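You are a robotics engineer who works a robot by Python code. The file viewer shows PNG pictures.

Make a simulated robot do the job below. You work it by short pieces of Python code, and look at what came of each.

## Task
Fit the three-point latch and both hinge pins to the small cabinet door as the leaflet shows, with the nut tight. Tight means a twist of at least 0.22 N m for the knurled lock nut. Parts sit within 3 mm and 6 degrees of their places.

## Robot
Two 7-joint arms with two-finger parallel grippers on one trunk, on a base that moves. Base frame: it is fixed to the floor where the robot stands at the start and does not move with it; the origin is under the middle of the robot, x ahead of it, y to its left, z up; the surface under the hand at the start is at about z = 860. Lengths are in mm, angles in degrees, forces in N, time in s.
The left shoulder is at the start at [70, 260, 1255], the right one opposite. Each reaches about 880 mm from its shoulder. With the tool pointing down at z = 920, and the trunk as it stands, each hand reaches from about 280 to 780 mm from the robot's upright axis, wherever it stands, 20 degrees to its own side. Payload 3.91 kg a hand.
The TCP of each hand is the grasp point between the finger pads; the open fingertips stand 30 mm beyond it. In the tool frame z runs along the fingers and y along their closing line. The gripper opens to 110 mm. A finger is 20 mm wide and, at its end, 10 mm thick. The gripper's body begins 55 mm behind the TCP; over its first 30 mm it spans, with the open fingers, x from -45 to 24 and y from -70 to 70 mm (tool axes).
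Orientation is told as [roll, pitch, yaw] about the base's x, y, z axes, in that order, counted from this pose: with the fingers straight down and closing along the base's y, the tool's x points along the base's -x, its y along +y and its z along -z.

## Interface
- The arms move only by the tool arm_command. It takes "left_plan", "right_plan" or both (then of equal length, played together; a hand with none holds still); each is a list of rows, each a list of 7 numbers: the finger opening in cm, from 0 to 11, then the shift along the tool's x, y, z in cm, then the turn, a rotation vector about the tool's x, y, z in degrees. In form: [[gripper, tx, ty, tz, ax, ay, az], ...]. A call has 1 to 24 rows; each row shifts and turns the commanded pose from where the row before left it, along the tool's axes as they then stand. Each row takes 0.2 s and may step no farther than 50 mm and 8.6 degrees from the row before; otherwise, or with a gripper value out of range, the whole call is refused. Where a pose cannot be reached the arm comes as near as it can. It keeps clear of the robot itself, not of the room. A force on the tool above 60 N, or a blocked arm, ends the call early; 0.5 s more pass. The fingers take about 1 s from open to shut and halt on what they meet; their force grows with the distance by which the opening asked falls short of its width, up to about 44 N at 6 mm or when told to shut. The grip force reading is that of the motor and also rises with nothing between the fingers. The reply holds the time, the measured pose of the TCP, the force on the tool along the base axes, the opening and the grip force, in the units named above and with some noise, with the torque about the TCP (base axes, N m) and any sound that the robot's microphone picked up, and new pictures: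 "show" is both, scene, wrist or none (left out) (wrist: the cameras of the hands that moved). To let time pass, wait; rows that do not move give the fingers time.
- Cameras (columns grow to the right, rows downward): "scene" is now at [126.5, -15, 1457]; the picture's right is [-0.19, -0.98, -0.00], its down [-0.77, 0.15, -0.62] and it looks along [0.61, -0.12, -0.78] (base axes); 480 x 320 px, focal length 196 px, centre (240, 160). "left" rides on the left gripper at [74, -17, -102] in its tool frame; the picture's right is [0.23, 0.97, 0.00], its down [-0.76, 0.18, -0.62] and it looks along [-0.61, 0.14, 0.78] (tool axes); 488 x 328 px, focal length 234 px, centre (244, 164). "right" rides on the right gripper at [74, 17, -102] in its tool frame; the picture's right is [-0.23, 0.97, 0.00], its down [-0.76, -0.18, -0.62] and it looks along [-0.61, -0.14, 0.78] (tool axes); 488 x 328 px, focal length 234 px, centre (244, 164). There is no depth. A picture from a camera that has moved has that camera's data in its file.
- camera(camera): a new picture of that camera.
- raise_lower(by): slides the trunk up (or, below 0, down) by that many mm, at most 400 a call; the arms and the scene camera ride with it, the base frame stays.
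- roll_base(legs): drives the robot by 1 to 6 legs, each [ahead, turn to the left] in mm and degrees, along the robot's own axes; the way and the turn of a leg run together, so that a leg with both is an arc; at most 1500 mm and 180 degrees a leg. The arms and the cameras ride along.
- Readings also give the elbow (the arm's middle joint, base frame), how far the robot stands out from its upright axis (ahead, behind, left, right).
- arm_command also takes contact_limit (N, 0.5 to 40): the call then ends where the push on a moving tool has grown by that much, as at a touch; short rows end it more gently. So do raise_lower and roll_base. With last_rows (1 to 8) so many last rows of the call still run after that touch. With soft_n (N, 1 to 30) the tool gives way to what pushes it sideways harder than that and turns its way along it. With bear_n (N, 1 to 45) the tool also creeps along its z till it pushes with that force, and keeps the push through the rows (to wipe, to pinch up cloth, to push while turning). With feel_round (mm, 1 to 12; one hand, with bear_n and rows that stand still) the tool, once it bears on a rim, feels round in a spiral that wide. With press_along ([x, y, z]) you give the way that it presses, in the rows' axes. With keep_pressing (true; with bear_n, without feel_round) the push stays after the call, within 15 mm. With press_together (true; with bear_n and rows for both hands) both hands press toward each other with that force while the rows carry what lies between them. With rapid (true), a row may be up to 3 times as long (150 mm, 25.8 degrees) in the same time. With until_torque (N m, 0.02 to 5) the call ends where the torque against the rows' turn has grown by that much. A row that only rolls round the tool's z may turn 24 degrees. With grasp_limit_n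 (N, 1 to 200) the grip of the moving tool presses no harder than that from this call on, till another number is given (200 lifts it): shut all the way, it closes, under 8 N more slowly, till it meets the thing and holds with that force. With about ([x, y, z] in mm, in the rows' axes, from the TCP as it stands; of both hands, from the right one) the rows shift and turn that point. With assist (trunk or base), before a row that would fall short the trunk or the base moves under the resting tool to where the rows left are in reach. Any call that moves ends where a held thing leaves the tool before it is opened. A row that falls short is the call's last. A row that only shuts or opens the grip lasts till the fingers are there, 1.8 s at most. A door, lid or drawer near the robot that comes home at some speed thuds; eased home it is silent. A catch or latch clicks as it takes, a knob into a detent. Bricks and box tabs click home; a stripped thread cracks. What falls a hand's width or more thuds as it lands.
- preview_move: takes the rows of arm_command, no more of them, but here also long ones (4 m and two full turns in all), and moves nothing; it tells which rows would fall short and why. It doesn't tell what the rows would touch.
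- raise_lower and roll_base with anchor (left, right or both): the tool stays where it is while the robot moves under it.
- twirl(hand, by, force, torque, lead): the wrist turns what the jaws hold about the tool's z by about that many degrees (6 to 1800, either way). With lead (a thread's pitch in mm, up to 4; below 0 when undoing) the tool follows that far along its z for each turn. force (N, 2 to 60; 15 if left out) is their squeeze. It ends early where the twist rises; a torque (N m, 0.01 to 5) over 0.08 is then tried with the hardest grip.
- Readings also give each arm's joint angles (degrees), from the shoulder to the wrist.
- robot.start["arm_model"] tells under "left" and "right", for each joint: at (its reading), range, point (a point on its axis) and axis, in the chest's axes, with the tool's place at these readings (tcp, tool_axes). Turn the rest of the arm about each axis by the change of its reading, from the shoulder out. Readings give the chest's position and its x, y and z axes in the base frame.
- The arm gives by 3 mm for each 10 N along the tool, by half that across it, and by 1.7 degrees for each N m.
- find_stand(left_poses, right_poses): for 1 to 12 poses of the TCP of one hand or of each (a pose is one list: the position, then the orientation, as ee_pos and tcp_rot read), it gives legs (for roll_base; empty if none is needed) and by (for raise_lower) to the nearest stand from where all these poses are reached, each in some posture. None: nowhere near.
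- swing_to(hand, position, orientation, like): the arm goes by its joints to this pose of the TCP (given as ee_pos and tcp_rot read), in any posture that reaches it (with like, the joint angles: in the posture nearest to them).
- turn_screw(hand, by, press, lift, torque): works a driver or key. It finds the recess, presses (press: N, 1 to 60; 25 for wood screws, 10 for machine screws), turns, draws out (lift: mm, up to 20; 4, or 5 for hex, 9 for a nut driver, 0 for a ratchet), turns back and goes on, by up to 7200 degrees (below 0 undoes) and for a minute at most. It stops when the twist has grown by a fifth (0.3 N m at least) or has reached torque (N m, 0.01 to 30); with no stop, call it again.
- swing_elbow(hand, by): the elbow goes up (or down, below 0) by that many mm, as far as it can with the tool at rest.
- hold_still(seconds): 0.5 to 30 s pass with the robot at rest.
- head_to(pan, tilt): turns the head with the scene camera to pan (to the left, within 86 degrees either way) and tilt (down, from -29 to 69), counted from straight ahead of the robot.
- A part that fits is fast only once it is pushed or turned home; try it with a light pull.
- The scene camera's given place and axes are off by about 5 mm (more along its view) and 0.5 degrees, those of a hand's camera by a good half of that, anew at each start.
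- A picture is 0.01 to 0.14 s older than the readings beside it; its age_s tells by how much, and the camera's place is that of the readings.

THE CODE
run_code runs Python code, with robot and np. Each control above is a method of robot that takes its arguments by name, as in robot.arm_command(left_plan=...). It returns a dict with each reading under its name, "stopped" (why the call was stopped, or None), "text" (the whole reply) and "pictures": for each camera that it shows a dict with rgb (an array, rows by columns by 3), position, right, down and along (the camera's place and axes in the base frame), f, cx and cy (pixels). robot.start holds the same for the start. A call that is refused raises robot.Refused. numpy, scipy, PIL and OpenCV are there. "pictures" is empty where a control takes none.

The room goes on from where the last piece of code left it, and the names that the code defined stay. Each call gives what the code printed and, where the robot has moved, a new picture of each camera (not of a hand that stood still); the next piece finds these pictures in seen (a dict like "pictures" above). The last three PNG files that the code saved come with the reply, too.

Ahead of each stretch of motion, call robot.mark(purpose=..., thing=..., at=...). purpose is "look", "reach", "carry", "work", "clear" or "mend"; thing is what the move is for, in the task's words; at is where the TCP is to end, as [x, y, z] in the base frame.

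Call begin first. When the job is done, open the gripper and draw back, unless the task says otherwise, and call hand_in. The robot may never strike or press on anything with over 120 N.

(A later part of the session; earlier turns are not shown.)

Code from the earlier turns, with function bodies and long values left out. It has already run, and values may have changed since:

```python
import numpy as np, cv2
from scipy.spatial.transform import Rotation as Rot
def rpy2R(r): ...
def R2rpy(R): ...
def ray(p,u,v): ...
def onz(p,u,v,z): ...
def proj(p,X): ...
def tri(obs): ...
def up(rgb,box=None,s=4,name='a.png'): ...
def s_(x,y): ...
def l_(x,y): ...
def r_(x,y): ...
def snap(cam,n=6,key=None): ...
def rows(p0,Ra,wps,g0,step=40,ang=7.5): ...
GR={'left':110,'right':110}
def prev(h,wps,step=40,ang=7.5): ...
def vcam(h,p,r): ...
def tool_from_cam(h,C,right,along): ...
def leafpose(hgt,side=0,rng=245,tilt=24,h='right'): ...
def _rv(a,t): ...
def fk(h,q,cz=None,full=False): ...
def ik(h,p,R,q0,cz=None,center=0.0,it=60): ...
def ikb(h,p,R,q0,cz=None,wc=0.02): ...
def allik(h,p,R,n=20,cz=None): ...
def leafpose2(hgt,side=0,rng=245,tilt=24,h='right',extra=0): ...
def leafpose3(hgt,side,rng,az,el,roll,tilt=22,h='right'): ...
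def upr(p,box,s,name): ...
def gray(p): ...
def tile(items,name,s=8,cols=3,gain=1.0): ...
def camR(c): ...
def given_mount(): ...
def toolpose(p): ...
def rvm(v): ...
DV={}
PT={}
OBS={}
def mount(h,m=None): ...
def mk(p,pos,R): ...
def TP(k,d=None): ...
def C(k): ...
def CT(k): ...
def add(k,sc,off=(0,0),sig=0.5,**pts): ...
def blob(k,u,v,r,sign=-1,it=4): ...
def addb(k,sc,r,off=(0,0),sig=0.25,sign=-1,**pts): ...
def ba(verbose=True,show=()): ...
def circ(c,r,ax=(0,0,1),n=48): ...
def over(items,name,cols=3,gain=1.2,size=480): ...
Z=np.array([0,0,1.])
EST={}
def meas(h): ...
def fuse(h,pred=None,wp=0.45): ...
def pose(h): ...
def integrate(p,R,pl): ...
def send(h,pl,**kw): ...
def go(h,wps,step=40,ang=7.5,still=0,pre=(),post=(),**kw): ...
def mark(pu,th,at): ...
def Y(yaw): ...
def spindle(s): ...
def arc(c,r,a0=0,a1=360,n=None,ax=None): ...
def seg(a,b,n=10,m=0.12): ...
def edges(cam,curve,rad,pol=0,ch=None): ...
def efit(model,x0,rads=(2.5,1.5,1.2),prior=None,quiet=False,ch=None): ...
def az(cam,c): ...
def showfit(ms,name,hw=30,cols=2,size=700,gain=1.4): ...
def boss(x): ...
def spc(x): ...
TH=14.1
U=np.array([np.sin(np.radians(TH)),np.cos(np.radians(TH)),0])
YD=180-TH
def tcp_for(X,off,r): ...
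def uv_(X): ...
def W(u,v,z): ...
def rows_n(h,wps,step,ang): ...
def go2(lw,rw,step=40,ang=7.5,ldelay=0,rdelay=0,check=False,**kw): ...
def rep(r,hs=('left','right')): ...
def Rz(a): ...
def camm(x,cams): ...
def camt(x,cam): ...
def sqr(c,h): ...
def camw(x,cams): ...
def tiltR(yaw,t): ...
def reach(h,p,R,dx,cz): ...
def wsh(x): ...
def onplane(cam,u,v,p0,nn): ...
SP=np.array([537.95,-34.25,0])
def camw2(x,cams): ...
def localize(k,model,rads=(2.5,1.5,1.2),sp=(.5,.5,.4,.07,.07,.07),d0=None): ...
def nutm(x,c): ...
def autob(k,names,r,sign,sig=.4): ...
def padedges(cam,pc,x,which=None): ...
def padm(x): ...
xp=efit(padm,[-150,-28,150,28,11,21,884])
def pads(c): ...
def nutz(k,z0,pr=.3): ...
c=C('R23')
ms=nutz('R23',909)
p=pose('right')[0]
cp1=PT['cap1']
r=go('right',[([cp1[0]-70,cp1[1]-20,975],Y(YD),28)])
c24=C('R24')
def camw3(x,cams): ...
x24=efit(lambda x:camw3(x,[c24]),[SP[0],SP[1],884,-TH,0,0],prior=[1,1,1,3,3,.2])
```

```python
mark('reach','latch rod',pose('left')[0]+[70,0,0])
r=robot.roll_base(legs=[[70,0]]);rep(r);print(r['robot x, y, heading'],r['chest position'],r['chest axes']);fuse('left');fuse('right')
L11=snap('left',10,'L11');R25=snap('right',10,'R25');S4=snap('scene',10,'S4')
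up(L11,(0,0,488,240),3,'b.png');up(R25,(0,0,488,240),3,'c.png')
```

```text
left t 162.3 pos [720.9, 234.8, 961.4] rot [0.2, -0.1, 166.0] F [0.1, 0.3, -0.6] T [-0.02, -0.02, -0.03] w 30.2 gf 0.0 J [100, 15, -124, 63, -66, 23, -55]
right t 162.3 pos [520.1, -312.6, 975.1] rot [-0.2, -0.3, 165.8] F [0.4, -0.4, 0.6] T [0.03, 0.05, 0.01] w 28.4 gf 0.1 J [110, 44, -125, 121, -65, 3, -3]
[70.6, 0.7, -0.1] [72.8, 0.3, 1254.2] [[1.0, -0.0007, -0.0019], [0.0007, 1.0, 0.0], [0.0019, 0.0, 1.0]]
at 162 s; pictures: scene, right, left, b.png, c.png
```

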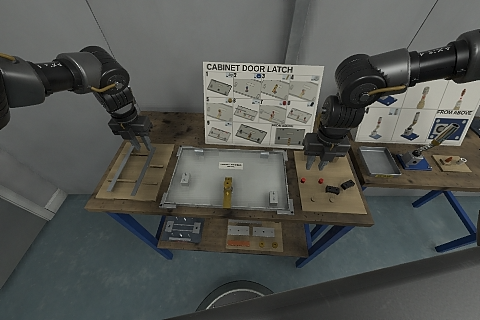

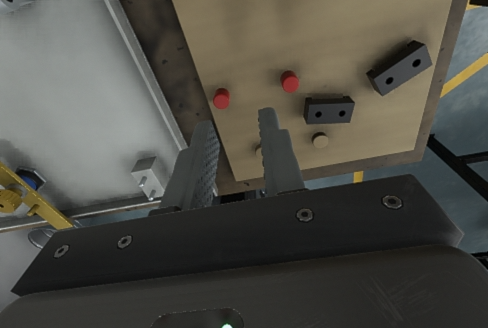

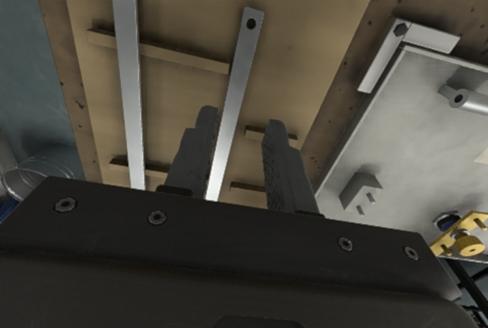

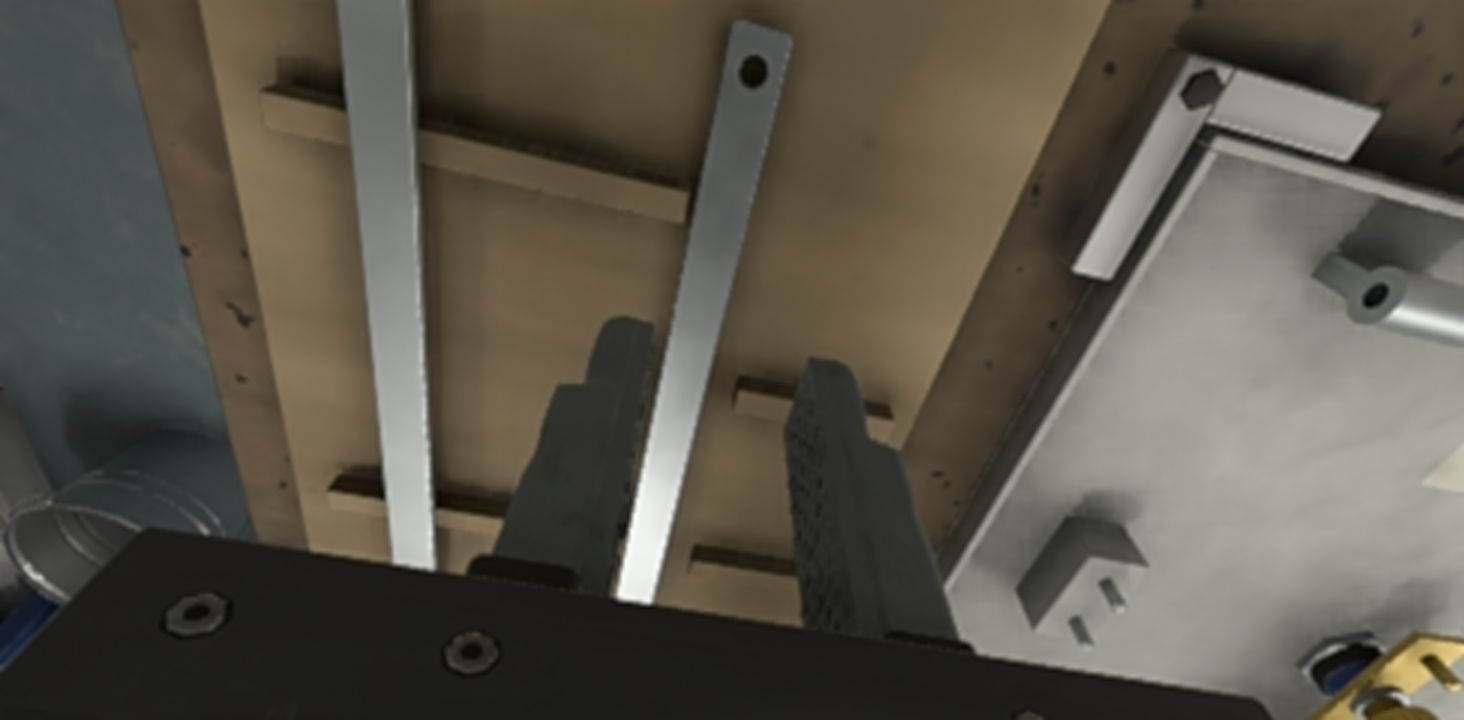

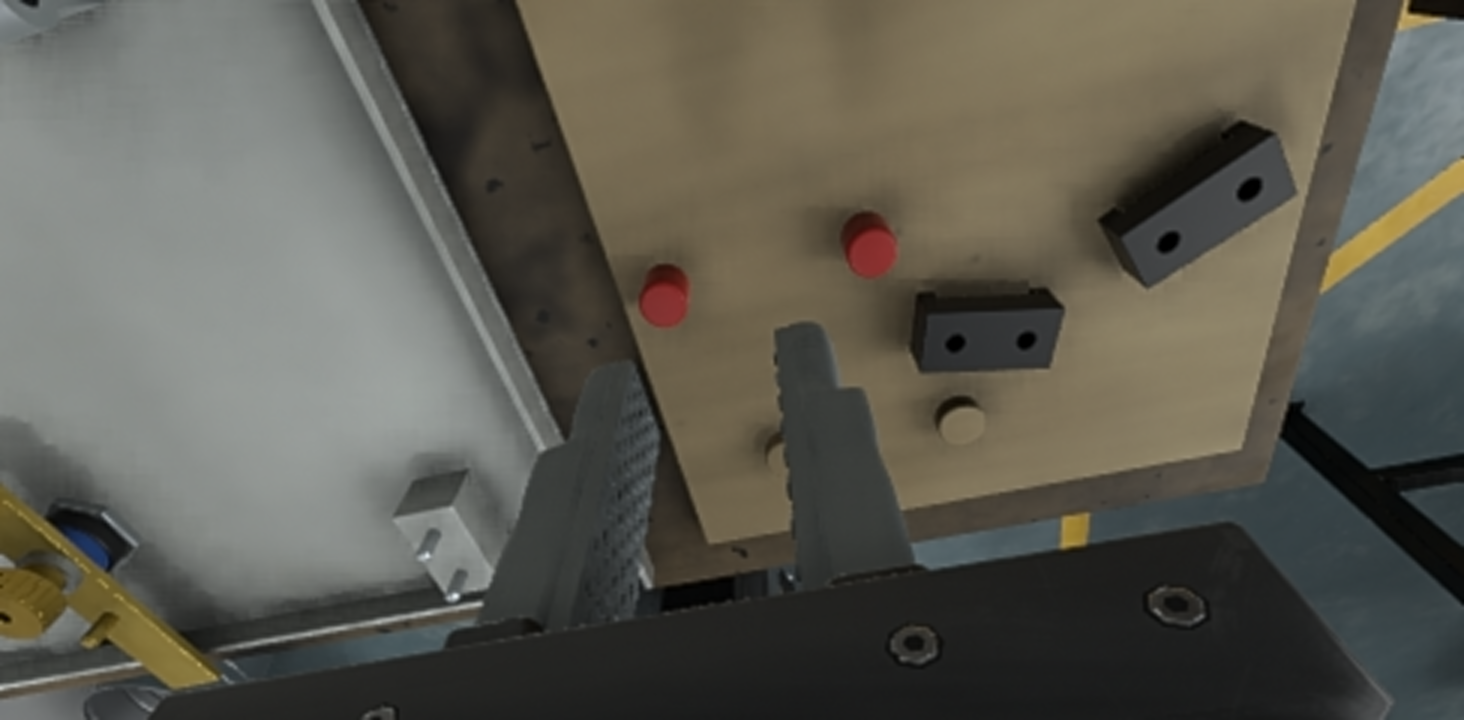

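```python
autob('L11',['sFL'],8,-1);autob('L11',['k1','k4'],2.5,-1);autob('L9',['k1','k2','k3','k4'],3.5,-1)
add('L11',3,pL1=(1086,558),pL2=(1034,629),tL1=(1121,609),tL2=(1087,643))
autob('R25',['gA1','gA2','gB1','gB2'],5.2,-1,.3);add('R25',3,bNL=(707,544),bNR=(1243,449),cap1=(664,304),cap2=(872,253),pR1=(458,506),pR3=(394,517))
addb('L11',3,5.5,kLo=(1376,294));addb('L1',4,3.5,(60,0),kLo=(1345,95))
add('R7',3,rB2=(73,597),rB1=(45,609));add('L1',4,(60,0),rB1=(608,543),rB2=(646,548))
ba(False,show=('kLo','rB1','rB2','rA1','rA2','cap1','cap2','sFL'));print(DV['L11'],DV['R25'],uv_(PT['kLo']))
cs={k:C(k) for k in ('L1','L2','L3','L9','L11','R7','L0','S4','S0')}
def rodP(x):
    O=W(*x[:3]);A=Rot.from_euler('xyz',[0,0,x[3]-TH],degrees=True).as_matrix();return lambda a,b,z=0:O+A@np.array([a,b,z])
def outline(x,lf=8,ln=190,w_=7):
    P_=rodP(x);return [seg(P_(lf,w_),P_(-ln,w_),60,0),seg(P_(lf,-w_),P_(-ln,-w_),60,0),seg(P_(lf,w_),P_(lf,-w_),6,0),seg(P_(-ln,w_),P_(-ln,-w_),6,0)]
for z in (871,876,882):
    print(z,'hole',uv_(onz(cs['L11'],753/3,71/3,z)),'ends',uv_(onz(cs['L11'],734/3,19/3,z)),uv_(onz(cs['L11'],794/3,37/3,z)),'L0 far',uv_(onz(cs['L0'],951/3,623/3,z)),'L0 near',uv_(onz(cs['L0'],1155/3,434/3,z)),'L1 near',uv_(onz(cs['L1'],60+627/4,545.5/4,z)))
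print(uv_(PT['rB1']),uv_(PT['rB2']))
over([(cs['S4'],W(330,65,880),45,[]),(cs['L0'],W(330,20,880),45,[]),(cs['L3'],W(330,20,880),60,[]),(cs['R7'],W(300,-20,880),30,[]),(cs['L11'],W(320,135,880),40,[]),(cs['S0'],W(330,65,880),45,[])],'a.png',gain=1.6)
```

```text
L11 sFL 2.37 -7.2
L11 k1 -0.5 0.66
L11 k4 -0.92 1.17
L9 k1 -0.61 0.72
L9 k2 -0.06 0.96
L9 k3 -0.69 0.63
L9 k4 0.33 1.27
R25 gA1 0.32 0.06
R25 gA2 0.04 0.0
R25 gB1 0.63 0.23
R25 gB2 0.45 0.4
left [-0.95  3.21  2.76 -0.17 -0.15 -0.02] sd [0.31 0.27 0.31 0.1  0.07 0.06] at [ 72.64 -14.54 -99.13]
right [-1.17  3.48  2.81  0.35  0.04  0.11] sd [0.26 0.21 0.25 0.08 0.06 0.05] at [  71.61   20.6  -101.41]
scene [-3.53  1.45  2.67  0.08 -0.07 -0.1 ] sd [3.65 3.41 1.88 0.26 0.26 0.16] at [-3.53  1.45  2.67]
L1 d [-0.23 -0.16  0.19 -0.04  0.04 -0.01] rms 0.32 {'camNR': [-0.5, -0.8]}
L11 d [ 0.39 -0.35 -0.25 -0.04 -0.02  0.02] rms 0.45 {'pL1': [1.1, -0.8]}
L4 d [ 0.44  0.11 -0.12 -0.01 -0.02  0.03] rms 0.43 {'sNR': [0.3, -1.2]}
R25 d [ 0.58  0.24 -0.03 -0.02 -0.01 -0.11] rms 0.46 {'bNL': [1.0, 0.4], 'pR1': [-0.7, -1.3]}
R3 d [ 0.55 -0.11  0.14  0.03 -0.02  0.05] rms 0.32 {'cap1': [0.1, 1.0]}
cap1 [ 519.5  -293.25  880.01] [0.28 0.4  0.53]
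cap2 [ 505.79 -352.75  880.55] [0.27 0.33 0.56]
kLo [718.33  66.52 886.92] [0.48 0.97 1.26]
rA1 [597.43 360.68 881.83] [1.51 1.69 2.22]
rA2 [595.91 345.04 883.5 ] [1.66 1.65 2.39]
rB1 [573.72 285.35 871.5 ] [0.64 0.89 0.89]
rB2 [570.65 270.98 869.99] [0.67 0.89 0.93]
sFL [766.26 121.98 870.59] [1.88 1.77 2.  ]
[ 0.39 -0.35 -0.25 -0.04 -0.02  0.02] [ 0.58  0.24 -0.03 -0.02 -0.01 -0.11] [141.68 150.39 886.92]
871 hole [309.87 160.63 871.  ] ends [316.49 169.44 871.  ] [302.45 169.22 871.  ] L0 far [308.97 170.08 871.  ] L0 near [310.19 -41.48 871.  ] L1 near [311.39 -43.91 871.  ]
876 hole [310.16 161.27 876.  ] ends [316.61 169.85 876.  ] [302.94 169.64 876.  ] L0 far [304.25 165.98 876.  ] L0 near [305.45 -42.84 876.  ] L1 near [311.39 -40.69 876.  ]
882 hole [310.51 162.05 882.  ] ends [316.74 170.34 882.  ] [303.52 170.14 882.  ] L0 far [298.58 161.06 882.  ] L0 near [299.77 -44.47 882.  ] L1 near [311.39 -36.83 882.  ]
[318.69 -43.16 871.5 ] [304.   -42.65 869.99]
tile 0 origin (94, 122) scale 5.333
tile 1 origin (326, 127) scale 5.333
tile 2 origin (76, 82) scale 4.0
tile 3 origin (-26, 162) scale 8.0
tile 4 origin (189, 22) scale 6.0
tile 5 origin (96, 108) scale 5.333
at 162 s; pictures: a.png
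```

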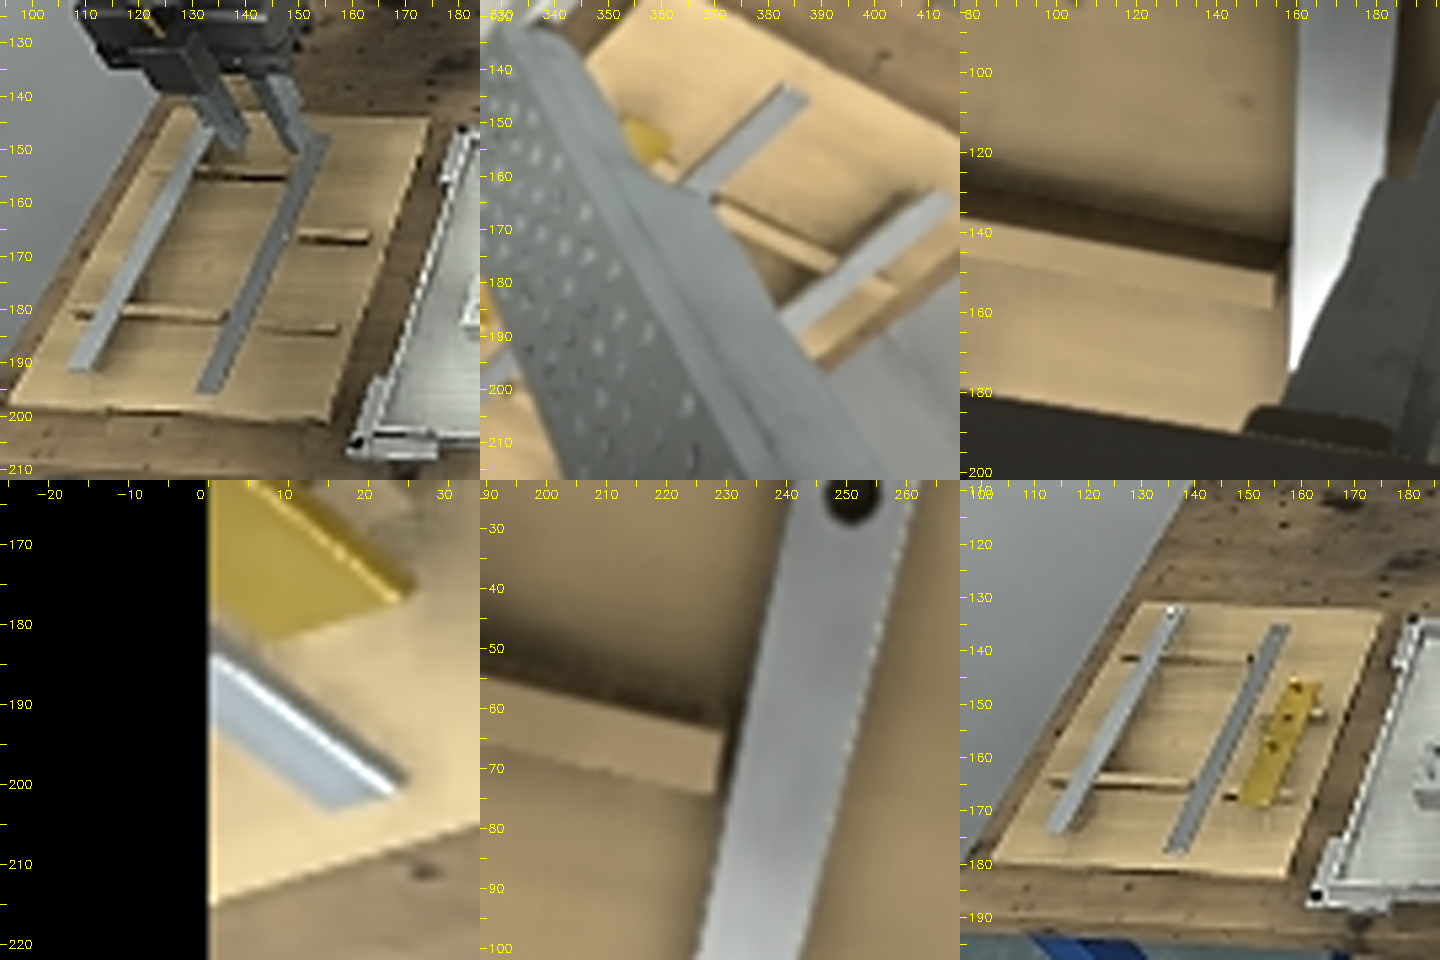

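```python
for x,y in [(688,191),(686,223),(738,391),(735,413),(893,419)]: print(uv_(onz(cs['L11'],x/3,y/3,878)))
def rodm(x):
    P_=rodP(np.r_[x[0],x[1],872,x[2]]);w_=x[3];o=[]
    for k,a,b in [('L11',8,-175),('L9',-65,-120),('L1',-30,-200)]:
        o+=[(cs[k],seg(P_(a,w_),P_(b,w_),30,.02)),(cs[k],seg(P_(a,-w_),P_(b,-w_),30,.02))]
    o+=[(cs['L11'],arc(P_(0,0),x[4]))]
    return o
xr=efit(rodm,[309.9,160.6,-.4,7,3.4])
P_=rodP(np.r_[xr[0],xr[1],872,xr[2]]);g=P_(-54,0);print(uv_(g));YB=YD+xr[2]
EST['left']=TP('L11');EST['right']=TP('R25')
prev('left',[(g+32*Z,Y(YB),24,15),(g+90*Z,None),(W(100,30,975),Y(YD+50)),(W(-54,-28,960),Y(YD+90)),(W(-54,-28,914),Y(YD+90))],step=60,ang=20)
```

```text
[319.62 132.98 878.  ]
[318.65 125.23 878.  ]
[294.37  80.46 878.  ]
[293.47  72.75 878.  ]
[245.75  81.61 878.  ]
fit [309.66 160.58  -0.49   6.98   3.28] n 225 of 225 rms px 0.17 sd [0.06 0.07 0.04 0.04 0.05]
[310.12 106.58 872.  ]
13 every row is in reach
at 162 s; pictures: scene
```

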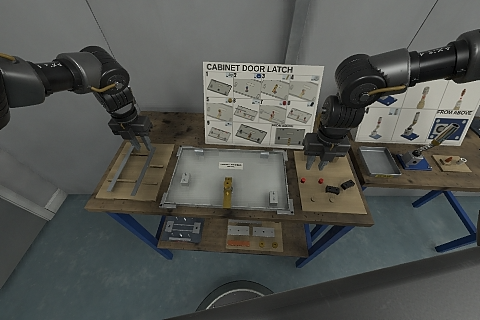

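```python
mark('reach','latch rod',g+26.5*Z)
r=go('left',[(g+45*Z,Y(YB),24,12),(g+32*Z,None,24,4.5)])
L12=snap('left',10,'L12');c=C('L12')
def rod1(x,c,z=872):
    P_=rodP(np.r_[x[0],x[1],z,x[2]]);w_=7
    return [(c,seg(P_(8,w_),P_(-35,w_),20,.02)),(c,seg(P_(8,-w_),P_(-110,-w_),30,.02)),(c,arc(P_(0,0),3.3))]
xr1=efit(lambda x:rod1(x,c),xr[:3]);print(uv_(TP('L12')[0]))
over([(c,(244,100),110,[m[1] for m in rod1(xr1,c)])],'a.png',cols=1,size=880)
```

```text
left t 164.1 pos [714.7, 240.4, 905.9] rot [0.3, 0.1, 165.4] F [0.6, 0.0, 0.2] T [0.0, 0.02, -0.01] w 24.2 gf 0.0 J [94, 15, -125, 61, -62, 20, -56]
   est [715.22 240.65 905.63] [  0.25   0.03 165.42]
fit [309.94 161.69  -0.68] n 95 of 95 rms px 0.18 sd [0.04 0.06 0.07]
[309.8  104.96 905.63]
tile 0 origin (134, -10) scale 4.0
at 164 s; pictures: scene, left, a.png
```

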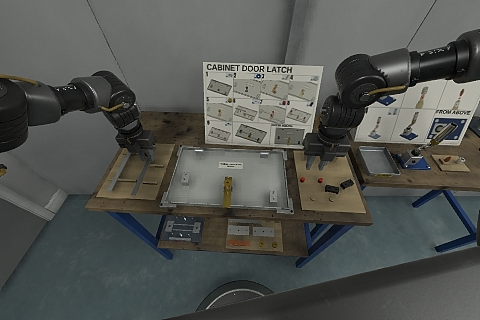

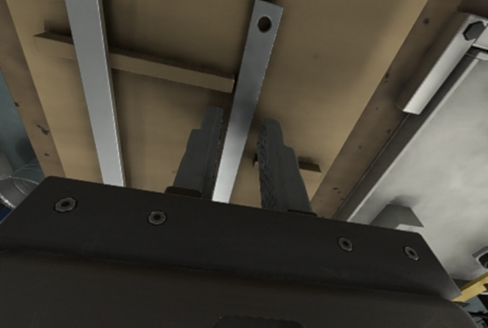

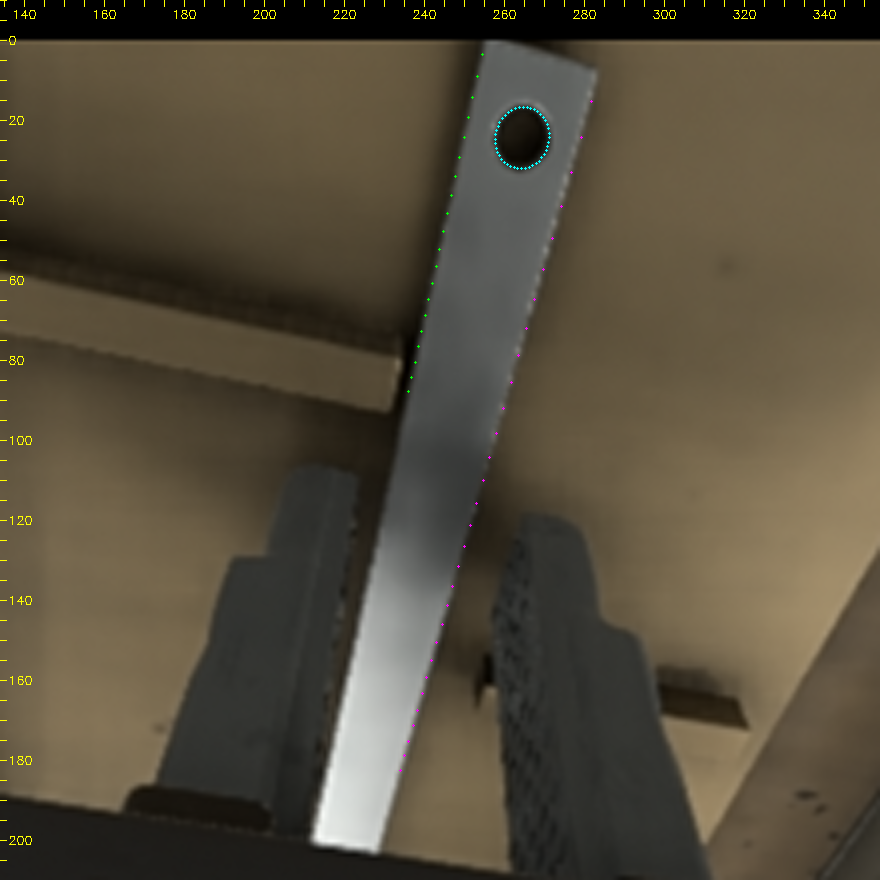

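```python
EST['left']=TP('L12')
r=go('left',[(W(310.55,105,901),None,24,2.4),(W(310.55,105,895),None,24,1)],contact_limit=3)
r=send('left',[[2.4,0,0,-.03,0,0,0],[0]*7],grasp_limit_n=200)
p=pose('left')[0]
mark('carry','latch rod',W(-56,-28,915))
r=go('left',[(p+8*Z,None,0,4),(p+30*Z,None,0,11),(p+65*Z-8*U,None,0,18)])
L13=snap('left',10,'L13');ct=CT('L13')
def rodt(x,cam,near=-115):
    O=np.array(x[:3]);A=Rot.from_euler('zy',x[3:5],degrees=True).as_matrix();P_=lambda a,b,z=0:O+A@np.array([a,b,z])
    return [(cam,seg(P_(8,7),P_(near,7),40,.02)),(cam,seg(P_(8,-7),P_(-35,-7),20,.02)),(cam,arc(P_(0,0),3.3,-130,40)),(cam,arc(P_(0,0,4),3.3,60,210))]
xb_=efit(lambda x:rodt(x,ct),[56.5,0.2,26.5,0,0],rads=(4,2,1.2))
over([(ct,(244,100),110,[m[1] for m in rodt(xb_,ct)])],'a.png',cols=1,size=880)
```

```text
left t 166.1 pos [714.6, 241.7, 898.5] rot [0.2, 0.1, 165.4] F [0.3, 0.7, 0.9] T [0.04, 0.01, -0.02] w 24.2 gf 0.0 J [93, 15, -125, 60, -61, 19, -56]
  NOTE: stopped in row 7 (left hand): the force on the tool changed by as much as was asked; the commanded pose now lies on the row's line, as far along as the tool got {}
   est [714.56 241.63 898.86] [  0.15   0.11 165.46]
left t 166.7 pos [716.0, 241.5, 899.4] rot [0.2, 0.1, 165.4] F [1.2, -1.1, 0.2] T [0.05, -0.02, -0.02] w 13.0 gf 43.7 J [93, 15, -125, 60, -61, 19, -56]
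   est [715.24 241.42 898.86] [  0.14   0.06 165.44]
left t 168.4 pos [714.6, 233.0, 963.9] rot [0.2, 0.1, 165.5] F [0.2, -0.6, -0.6] T [-0.04, -0.06, 0.03] w 12.9 gf 44.4 J [100, 16, -123, 65, -66, 21, -54]
   est [714.03 233.57 963.56] [  0.13   0.03 165.49]
fit [ 56.08   0.7   31.34   3.71 -22.7 ] n 71 of 99 rms px 0.52 sd [0.18 0.22 1.67 0.43 2.85]
tile 0 origin (134, -10) scale 4.0
at 168 s; pictures: scene, left, a.png
```

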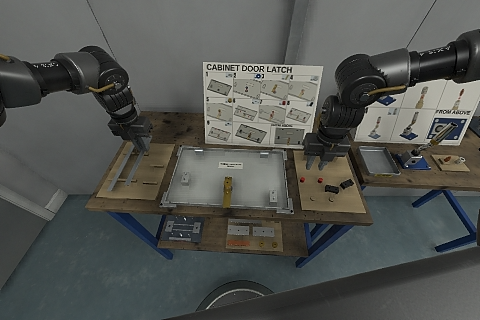

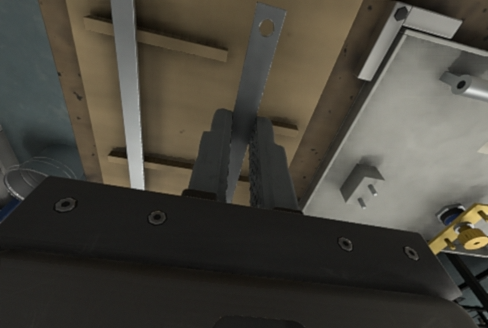

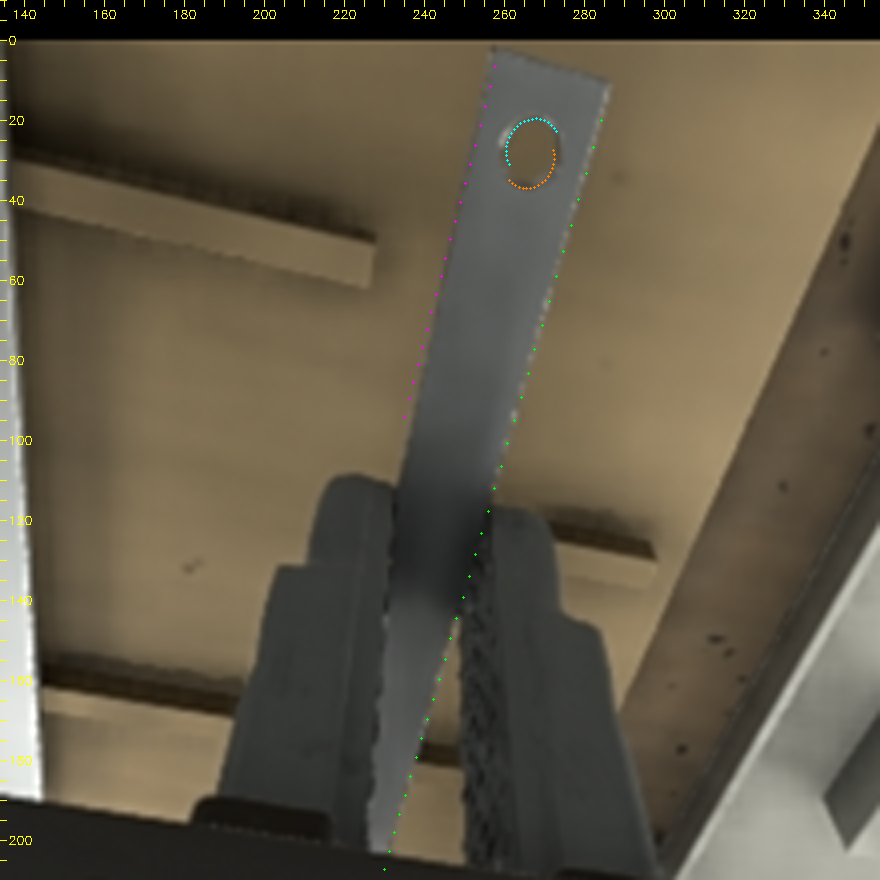

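```python
S5=snap('scene',10,'S5')
xb_=efit(lambda x:rodt(x,ct),[56.5,0.8,25,0.5,0],rads=(3,2,1.2),prior=[2,2,3,1,2],ch=[-1,0,1.])
a,b=onz(ct,257,2,26.5),onz(ct,286.5,11.2,26.5);print(a,b,np.linalg.norm(a-b))
def rodout(x):
    O=np.array(x[:3]);A=Rot.from_euler('zy',x[3:5],degrees=True).as_matrix();P_=lambda a,b,z=0:O+A@np.array([a,b,z])
    return np.vstack([seg(P_(8.7,7),P_(-204,7),30,0),seg(P_(8.7,-7),P_(-204,-7),30,0),seg(P_(-204,7),P_(-204,-7),5,0)])
T,R=TP('L13')
over([(ct,(244,100),110,[m[1] for m in rodt(xb_,ct)]),(C('S5'),T+R@[-70,0,26],36,[T+rodout(xb_)@R.T,T+rodout([56.5,.5,26.5,0,0])[-5:]@R.T,W(389,-38,882)])],'a.png',cols=2,size=720,gain=1.5)
```

```text
fit [56.34  0.03 27.07  0.83 -5.15] n 93 of 99 rms px 0.41 sd [0.14 0.13 1.07 0.36 2.19]
[65.16 -7.2  26.5 ] [64.86  6.65 26.5 ] 13.854731557943774
tile 0 origin (134, -10) scale 3.273
tile 1 origin (100, 128) scale 10.0
at 168 s; pictures: a.png
```

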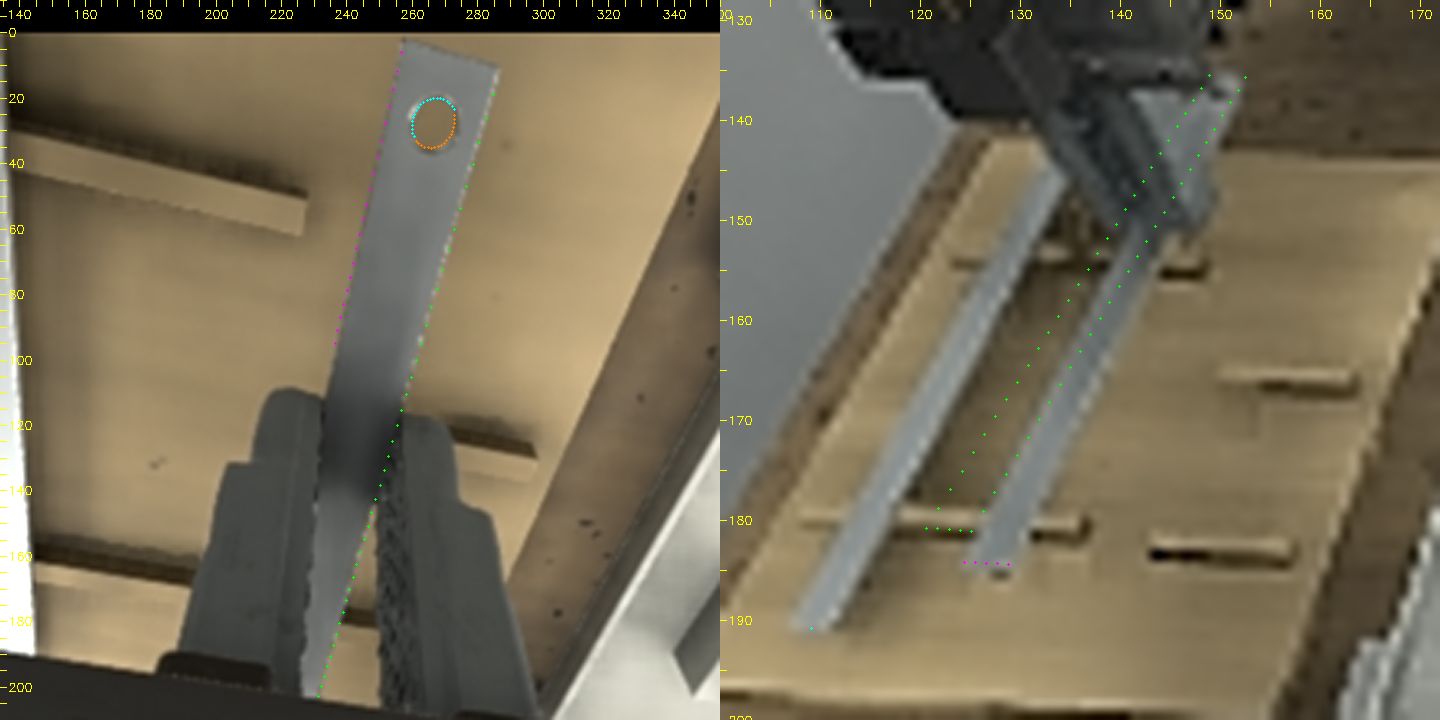

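```python
offb=[56.3,-.1,30.5];RB=Y(YD+90)
tg=tcp_for(W(0,-28,918),offb,RB)
mark('carry','latch rod',tcp_for(W(0,-28,884),offb,RB))
r=go('left',[(W(130,40,975),Y(YD+48),0,30),(W(-45,-24,966),RB,0,30),(tg,RB,0,10)])
L14=snap('left',10,'L14');ct=CT('L14');c=C('L14');S6=snap('scene',10,'S6')
xb_=efit(lambda x:rodt(x,ct),[56.3,-.1,26.5,0,0],rads=(2,1.2),prior=[1,1,.7,1,.5])
up(L14,(0,0,488,240),3,'a.png')
T,R=TP('L14')
over([(c,W(0,-15,895),50,[arc(W(0,-28,897),3),arc(W(0,0,908.6),12.35),arc(W(0,0,908.6),3.18),arc(W(0,28,897),3)]+[m[1] for m in camm([SP[0],SP[1],884.3,-TH,12,38,75,4],[c])[:4]]),(C('S6'),T+R@[-70,0,26],45,[T+rodout(xb_)@R.T])],'b.png',cols=2,size=720,gain=1.2)
```

```text
left t 172.4 pos [495.1, -80.8, 948.4] rot [-0.1, 0.1, -104.2] F [0.7, 0.9, -0.2] T [0.04, -0.01, -0.02] w 12.9 gf 43.7 J [98, -14, -110, 90, -68, 8, 90]
   est [495.9  -80.89 947.39] [  -0.13    0.15 -104.2 ]
fit [56.34 -0.15 26.45  0.08  0.02] n 83 of 99 rms px 0.4 sd [0.09 0.09 0.59 0.11 0.49]
tile 0 origin (238, -21) scale 7.2
tile 1 origin (222, 146) scale 8.0
at 172 s; pictures: scene, left, a.png, b.png
```

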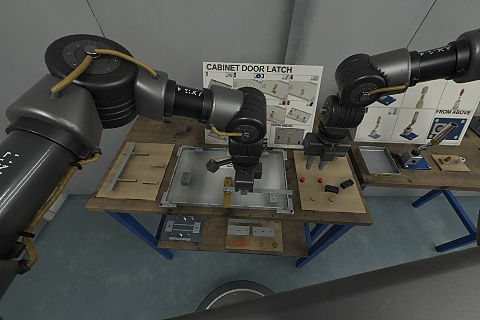

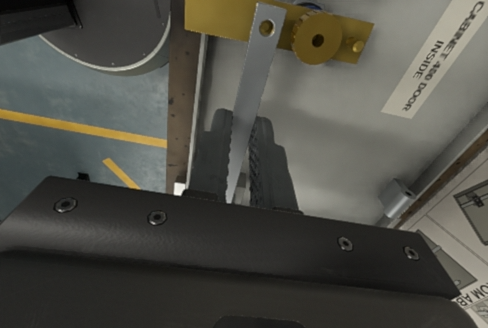

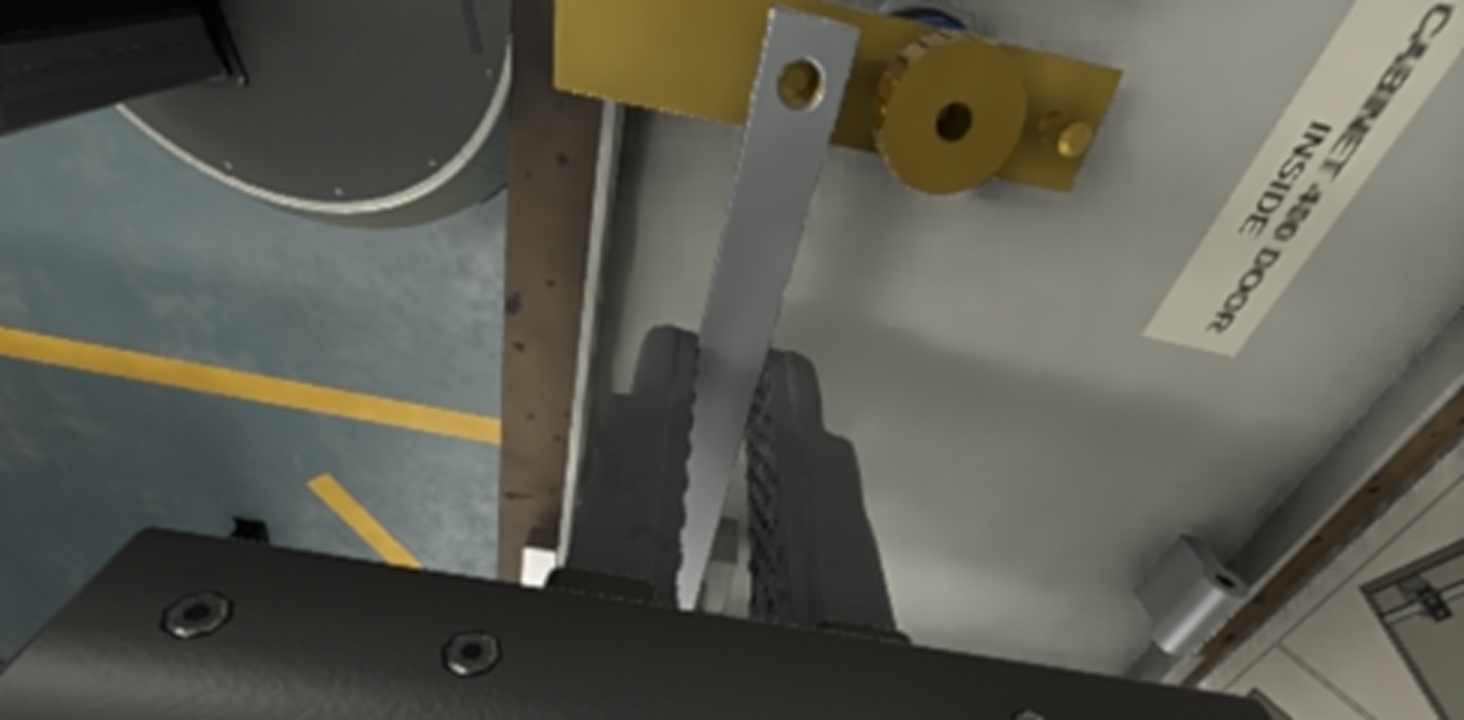

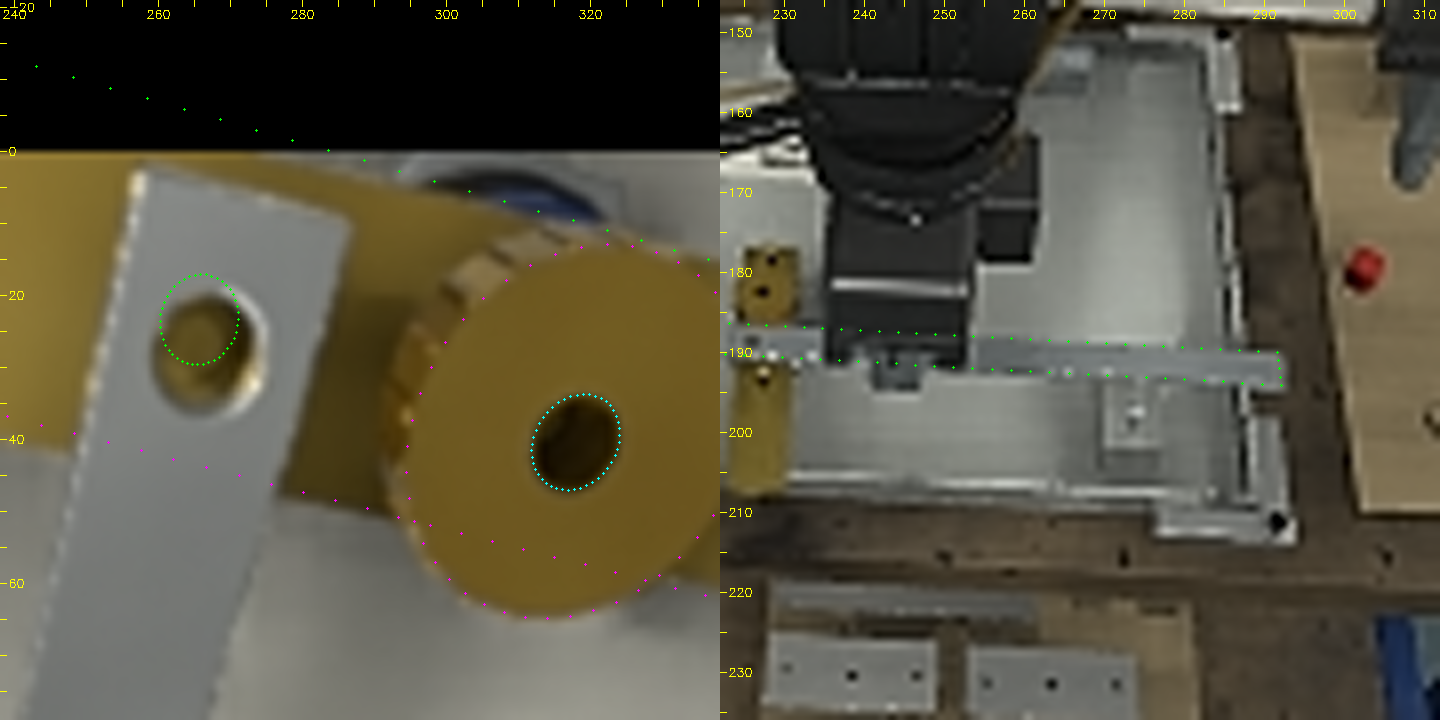

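```python
addb('L14',3,8,nutS=(954,121));addb('R24',5,6,(132,15),nutS=(338,459));addb('R23',5,7,(149,43),nutS=(446,463))
addb('L14',3,3.5,kRi=(1223,579));addb('R0',3,2.5,kRo=(1291,487));addb('R1',3,3,kLi=(1331,62));add('R25',3,kRo=(31,0));add('L0',3,kLi=(750,538));addb('R23',1,3.5,kLi=(47,195.5))
add('L14',3,sF2=(1076,139),lab2=(1142,335),lab3=(1234,358));add('R24',5,(132,15),sF2=(188,361));add('R6',3,lab2=(64,114));add('R14',1,lab2=(164.5,150),lab3=(139,155));add('R23',1,lab2=(124,133),lab3=(85.5,126.5))
ba(False,show=('nutS','kRi','kRo','kLi','kLo','sF2','lab2','lab3','spin'))
for k in ('nutS','kRi','kRo','kLi','kLo','sF2','lab2','lab3'):
    if k in PT: print(k,uv_(PT[k]))
c=C('L14');sN=onz(c,264.4,25.8,897);print('near stud',uv_(sN),DV['L14']);EST['left']=TP('L14')
sN[2]=0
r=go('left',[(tcp_for(sN+905*Z,offb,RB),RB,0,6),(tcp_for(sN+901*Z,offb,RB),RB,0,2)])
L15=snap('left',10,'L15');c=C('L15');T,R=TP('L15')
over([(c,sN+897*Z,16,[arc(sN+897*Z,2.2),T+R@[56.3,-.1,T[2]-897]]),(c,W(-150,-25,890),30,[arc(W(-149.8,-17.6,896),2.5),arc(W(-149.8,-17.6,884),2.5),T+rodout(xb_)@R.T])],'a.png',cols=2,size=720,gain=1.6)
```

```text
blob moved R23 kLi 1.6 0.2
left [-0.65  3.17  2.09 -0.19 -0.11 -0.06] sd [0.32 0.28 0.33 0.1  0.07 0.06] at [ 73.01 -14.57 -99.56]
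right [-1.16  3.44  2.99  0.32  0.06  0.14] sd [0.24 0.2  0.24 0.08 0.06 0.04] at [  71.62   20.55 -101.23]
scene [-3.34  1.68  2.3   0.1  -0.09 -0.11] sd [3.64 3.42 1.89 0.26 0.26 0.16] at [-3.34  1.68  2.3 ]
L1 d [-0.24 -0.12  0.22 -0.03  0.03 -0.02] rms 0.34 {'camNR': [-0.5, -0.8], 'pL2': [0.8, 0.5]}
L11 d [ 0.41 -0.26 -0.37 -0.03 -0.03  0.02] rms 0.45 {'pL1': [1.1, -0.8]}
L14 d [ 0.24  1.98  1.07 -0.02 -0.    0.13] rms 18.02 {'lab2': [45.0, -0.6], 'lab3': [24.0, 0.1]}
L4 d [ 0.18 -0.04 -0.4  -0.02 -0.02 -0.01] rms 0.46 {'sNR': [0.1, -1.2]}
L8 d [ 0.5   0.18 -0.06  0.02 -0.02 -0.01] rms 0.41 {'sF': [0.8, -0.5]}
R14 d [-0.29 -3.17 -0.11  0.05  0.04 -0.07] rms 6.14 {'spin': [1.6, 2.5], 'sF': [1.9, 0.3], 'lab2': [-13.9, -3.8], 'lab3': [-1.0, -8.9]}
R23 d [ 0.12  0.83 -0.68 -0.01  0.01 -0.01] rms 7.25 {'lab3': [20.5, 0.2]}
R24 d [ 0.85  0.73  0.43  0.03 -0.05  0.01] rms 0.64 {'sF2': [-1.2, 0.2]}
R25 d [ 0.63  0.21 -0.1  -0.01 -0.   -0.12] rms 0.39 {'bNL': [0.9, 0.5], 'pR1': [-0.7, -1.0]}
R3 d [ 0.63 -0.02  0.23  0.04 -0.03  0.05] rms 0.32 {'cap1': [0.0, 1.0], 'post1': [-0.0, 1.0]}
R6 d [-0.4   0.21  0.03  0.06 -0.02  0.03] rms 11.05 {'lab2': [17.8, 55.7]}
kLi [712.79  36.56 883.88] [1.41 1.26 1.39]
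kLo [718.68  66.29 887.1 ] [0.49 0.98 1.27]
kRo [ 645.51 -211.19  890.59] [0.72 0.94 1.24]
lab2 [586.46 -57.   943.49] [1.12 0.88 1.64]
lab3 [592.27 -60.97 944.67] [1.85 0.82 1.64]
nutS [538.83 -32.68 906.65] [0.42 1.11 2.  ]
sF2 [567.25 -38.56 893.96] [0.85 1.07 2.29]
spin [537.68 -34.78 896.2 ] [0.24 0.22 0.45]
nutS [  1.74   0.47 906.65]
kRo [-145.41  147.43  890.59]
kLi [111.27 152.33 883.88]
kLo [141.54 150.79 887.1 ]
sF2 [  2.96  29.47 893.96]
lab2 [-10.25  52.59 943.49]
lab3 [-12.68  59.2  944.67]
near stud [  0.85 -28.61 897.  ] [ 0.24  1.98  1.07 -0.02 -0.    0.13]
left t 173.7 pos [496.7, -84.3, 931.0] rot [-0.1, 0.1, -104.3] F [-0.6, -0.6, -1.3] T [0.04, -0.01, 0.0] w 12.9 gf 44.6 J [96, -15, -111, 88, -68, 7, 89]
   est [497.57 -84.49 930.92] [  -0.09    0.14 -104.21]
tile 0 origin (248, 3) scale 22.5
tile 1 origin (191, 178) scale 12.0
at 174 s; pictures: scene, left, a.png
```

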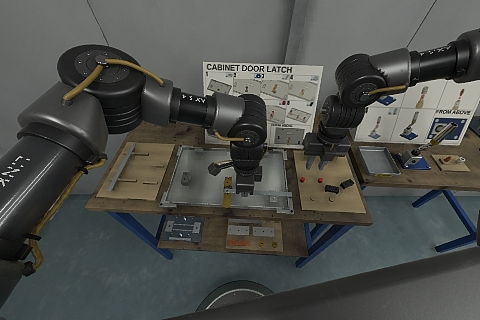

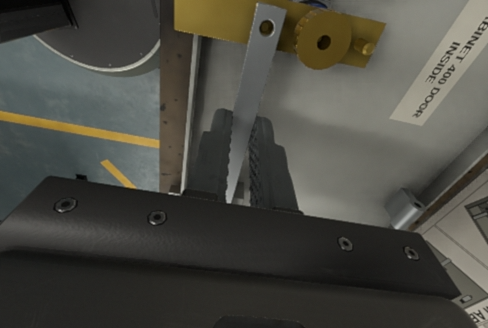

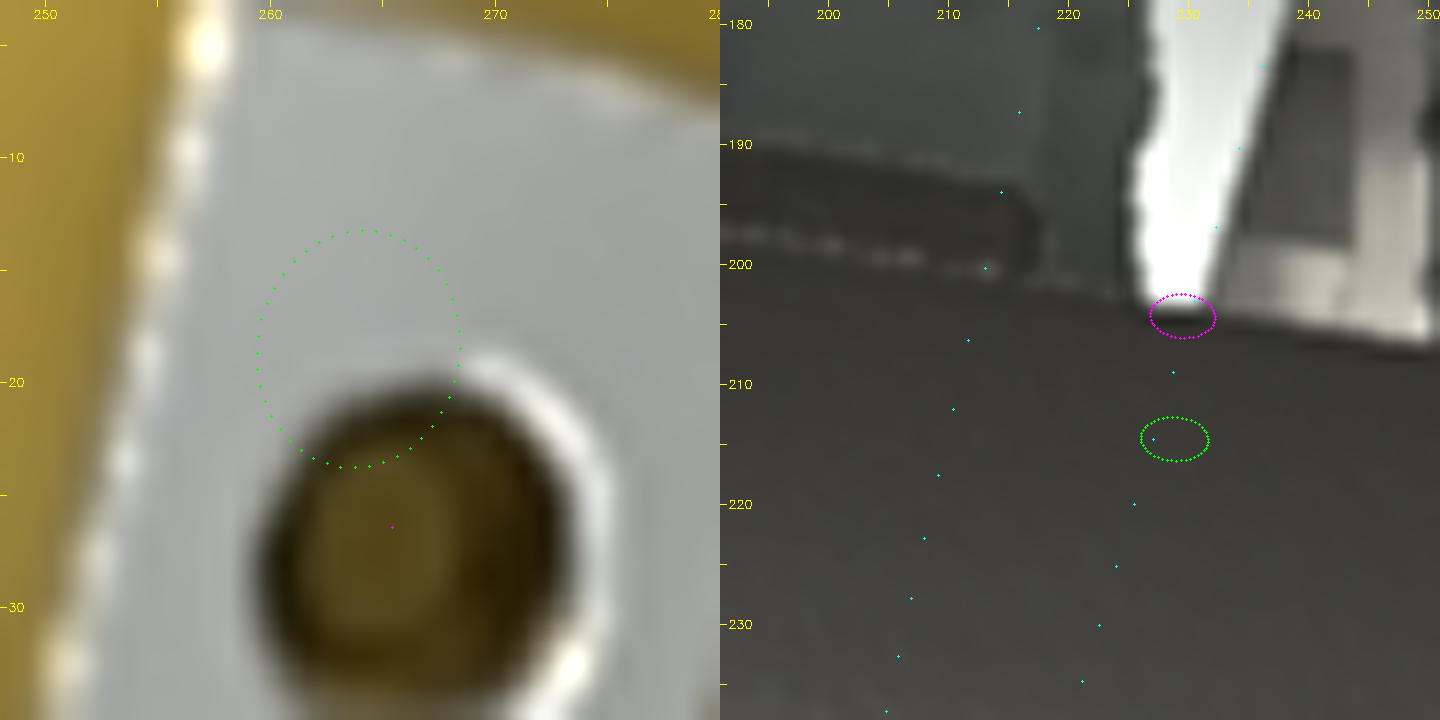

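```python
for k in [k for k in OBS if k[1] in ('lab1','lab2','lab3')]: del OBS[k]
del OBS[('R23','kLi')]
addb('L15',1,9,nutS=(324,42.5))
for k in list(DV): DV[k]=DV[k] if k in ('R19','R20','R21','R22','R15') else np.zeros(6)
ba(False,show=('nutS','spin'))
for k in ('nutS','kRo','kLi','kLo','sF2','spin','tR1','tR2','tL1','tL2'): print(k,uv_(PT[k]))
c=C('L15');T,R=TP('L15');print(T,R2rpy(R));ct=CT('L15')
print('stud',uv_(onz(c,264.6,27,897)),'tool',onz(ct,264.6,27,T[2]-897))
print('tail at pad',uv_(T+R@[56.3-150,-.15-150*np.radians(.08),26.5]))
def box(u0,v0,hu,hv,z): return np.vstack([seg(W(u0+a*hu,v0+b*hv,z),W(u0-b*hu,v0+a*hv,z),12,0) for a,b in [(1,1),(-1,1),(-1,-1),(1,-1)]])
over([(C(k),W(-140,-12,880),20,[box(*xp[:2],*xp[4:]),box(*xp[:2],*xp[4:6],862)]) for k in ('L14','L15')],'a.png',cols=2,size=720,gain=1.6)
```

```text
left [-1.01  3.16  2.57 -0.17 -0.15 -0.01] sd [0.3  0.26 0.3  0.1  0.07 0.06] at [ 72.65 -14.49 -99.07]
right [-1.08  3.49  2.83  0.32  0.05  0.11] sd [0.25 0.2  0.24 0.08 0.06 0.05] at [  71.7    20.6  -101.39]
scene [-3.53  1.51  2.59  0.09 -0.07 -0.09] sd [3.65 3.41 1.88 0.26 0.26 0.16] at [-3.53  1.51  2.59]
L1 d [-0.22 -0.16  0.2  -0.04  0.04 -0.  ] rms 0.32 {'camNR': [-0.5, -0.8], 'pL2': [0.7, 0.5]}
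L11 d [ 0.4  -0.35 -0.26 -0.04 -0.03  0.02] rms 0.45 {'pL1': [1.1, -0.8]}
L4 d [ 0.47  0.09 -0.14 -0.01 -0.02  0.03] rms 0.42 {'sNR': [0.3, -1.2]}
R25 d [ 0.61  0.19 -0.12 -0.02 -0.   -0.13] rms 0.42 {'bNL': [0.9, 0.5], 'pR1': [-0.7, -1.2]}
R3 d [ 0.57 -0.09  0.14  0.02 -0.02  0.04] rms 0.32 {'cap1': [0.1, 1.0]}
nutS [537.85 -34.85 909.21] [0.26 0.3  0.67]
spin [537.83 -34.27 896.5 ] [0.21 0.19 0.41]
nutS [ -0.61   0.05 909.21]
kRo [-145.15  147.54  890.4 ]
kLi [111.51 152.59 882.7 ]
kLo [141.7  150.37 886.94]
sF2 [  0.44  28.13 896.69]
spin [ -0.05  -0.11 896.5 ]
tR1 [-150.23  -17.63  896.85]
tR2 [-150.34  -38.68  897.03]
tL1 [149.61  38.18 897.22]
tL2 [149.7   17.03 896.61]
[497.58 -83.95 930.86] [  -0.09    0.14 -104.2 ]
stud [ -2.26 -27.43 897.  ] tool [55.71 -0.44 33.86]
tail at pad [-151.67  -27.62  904.13]
tile 0 origin (220, 165) scale 18.0
tile 1 origin (218, 176) scale 18.0
at 174 s; pictures: a.png
```

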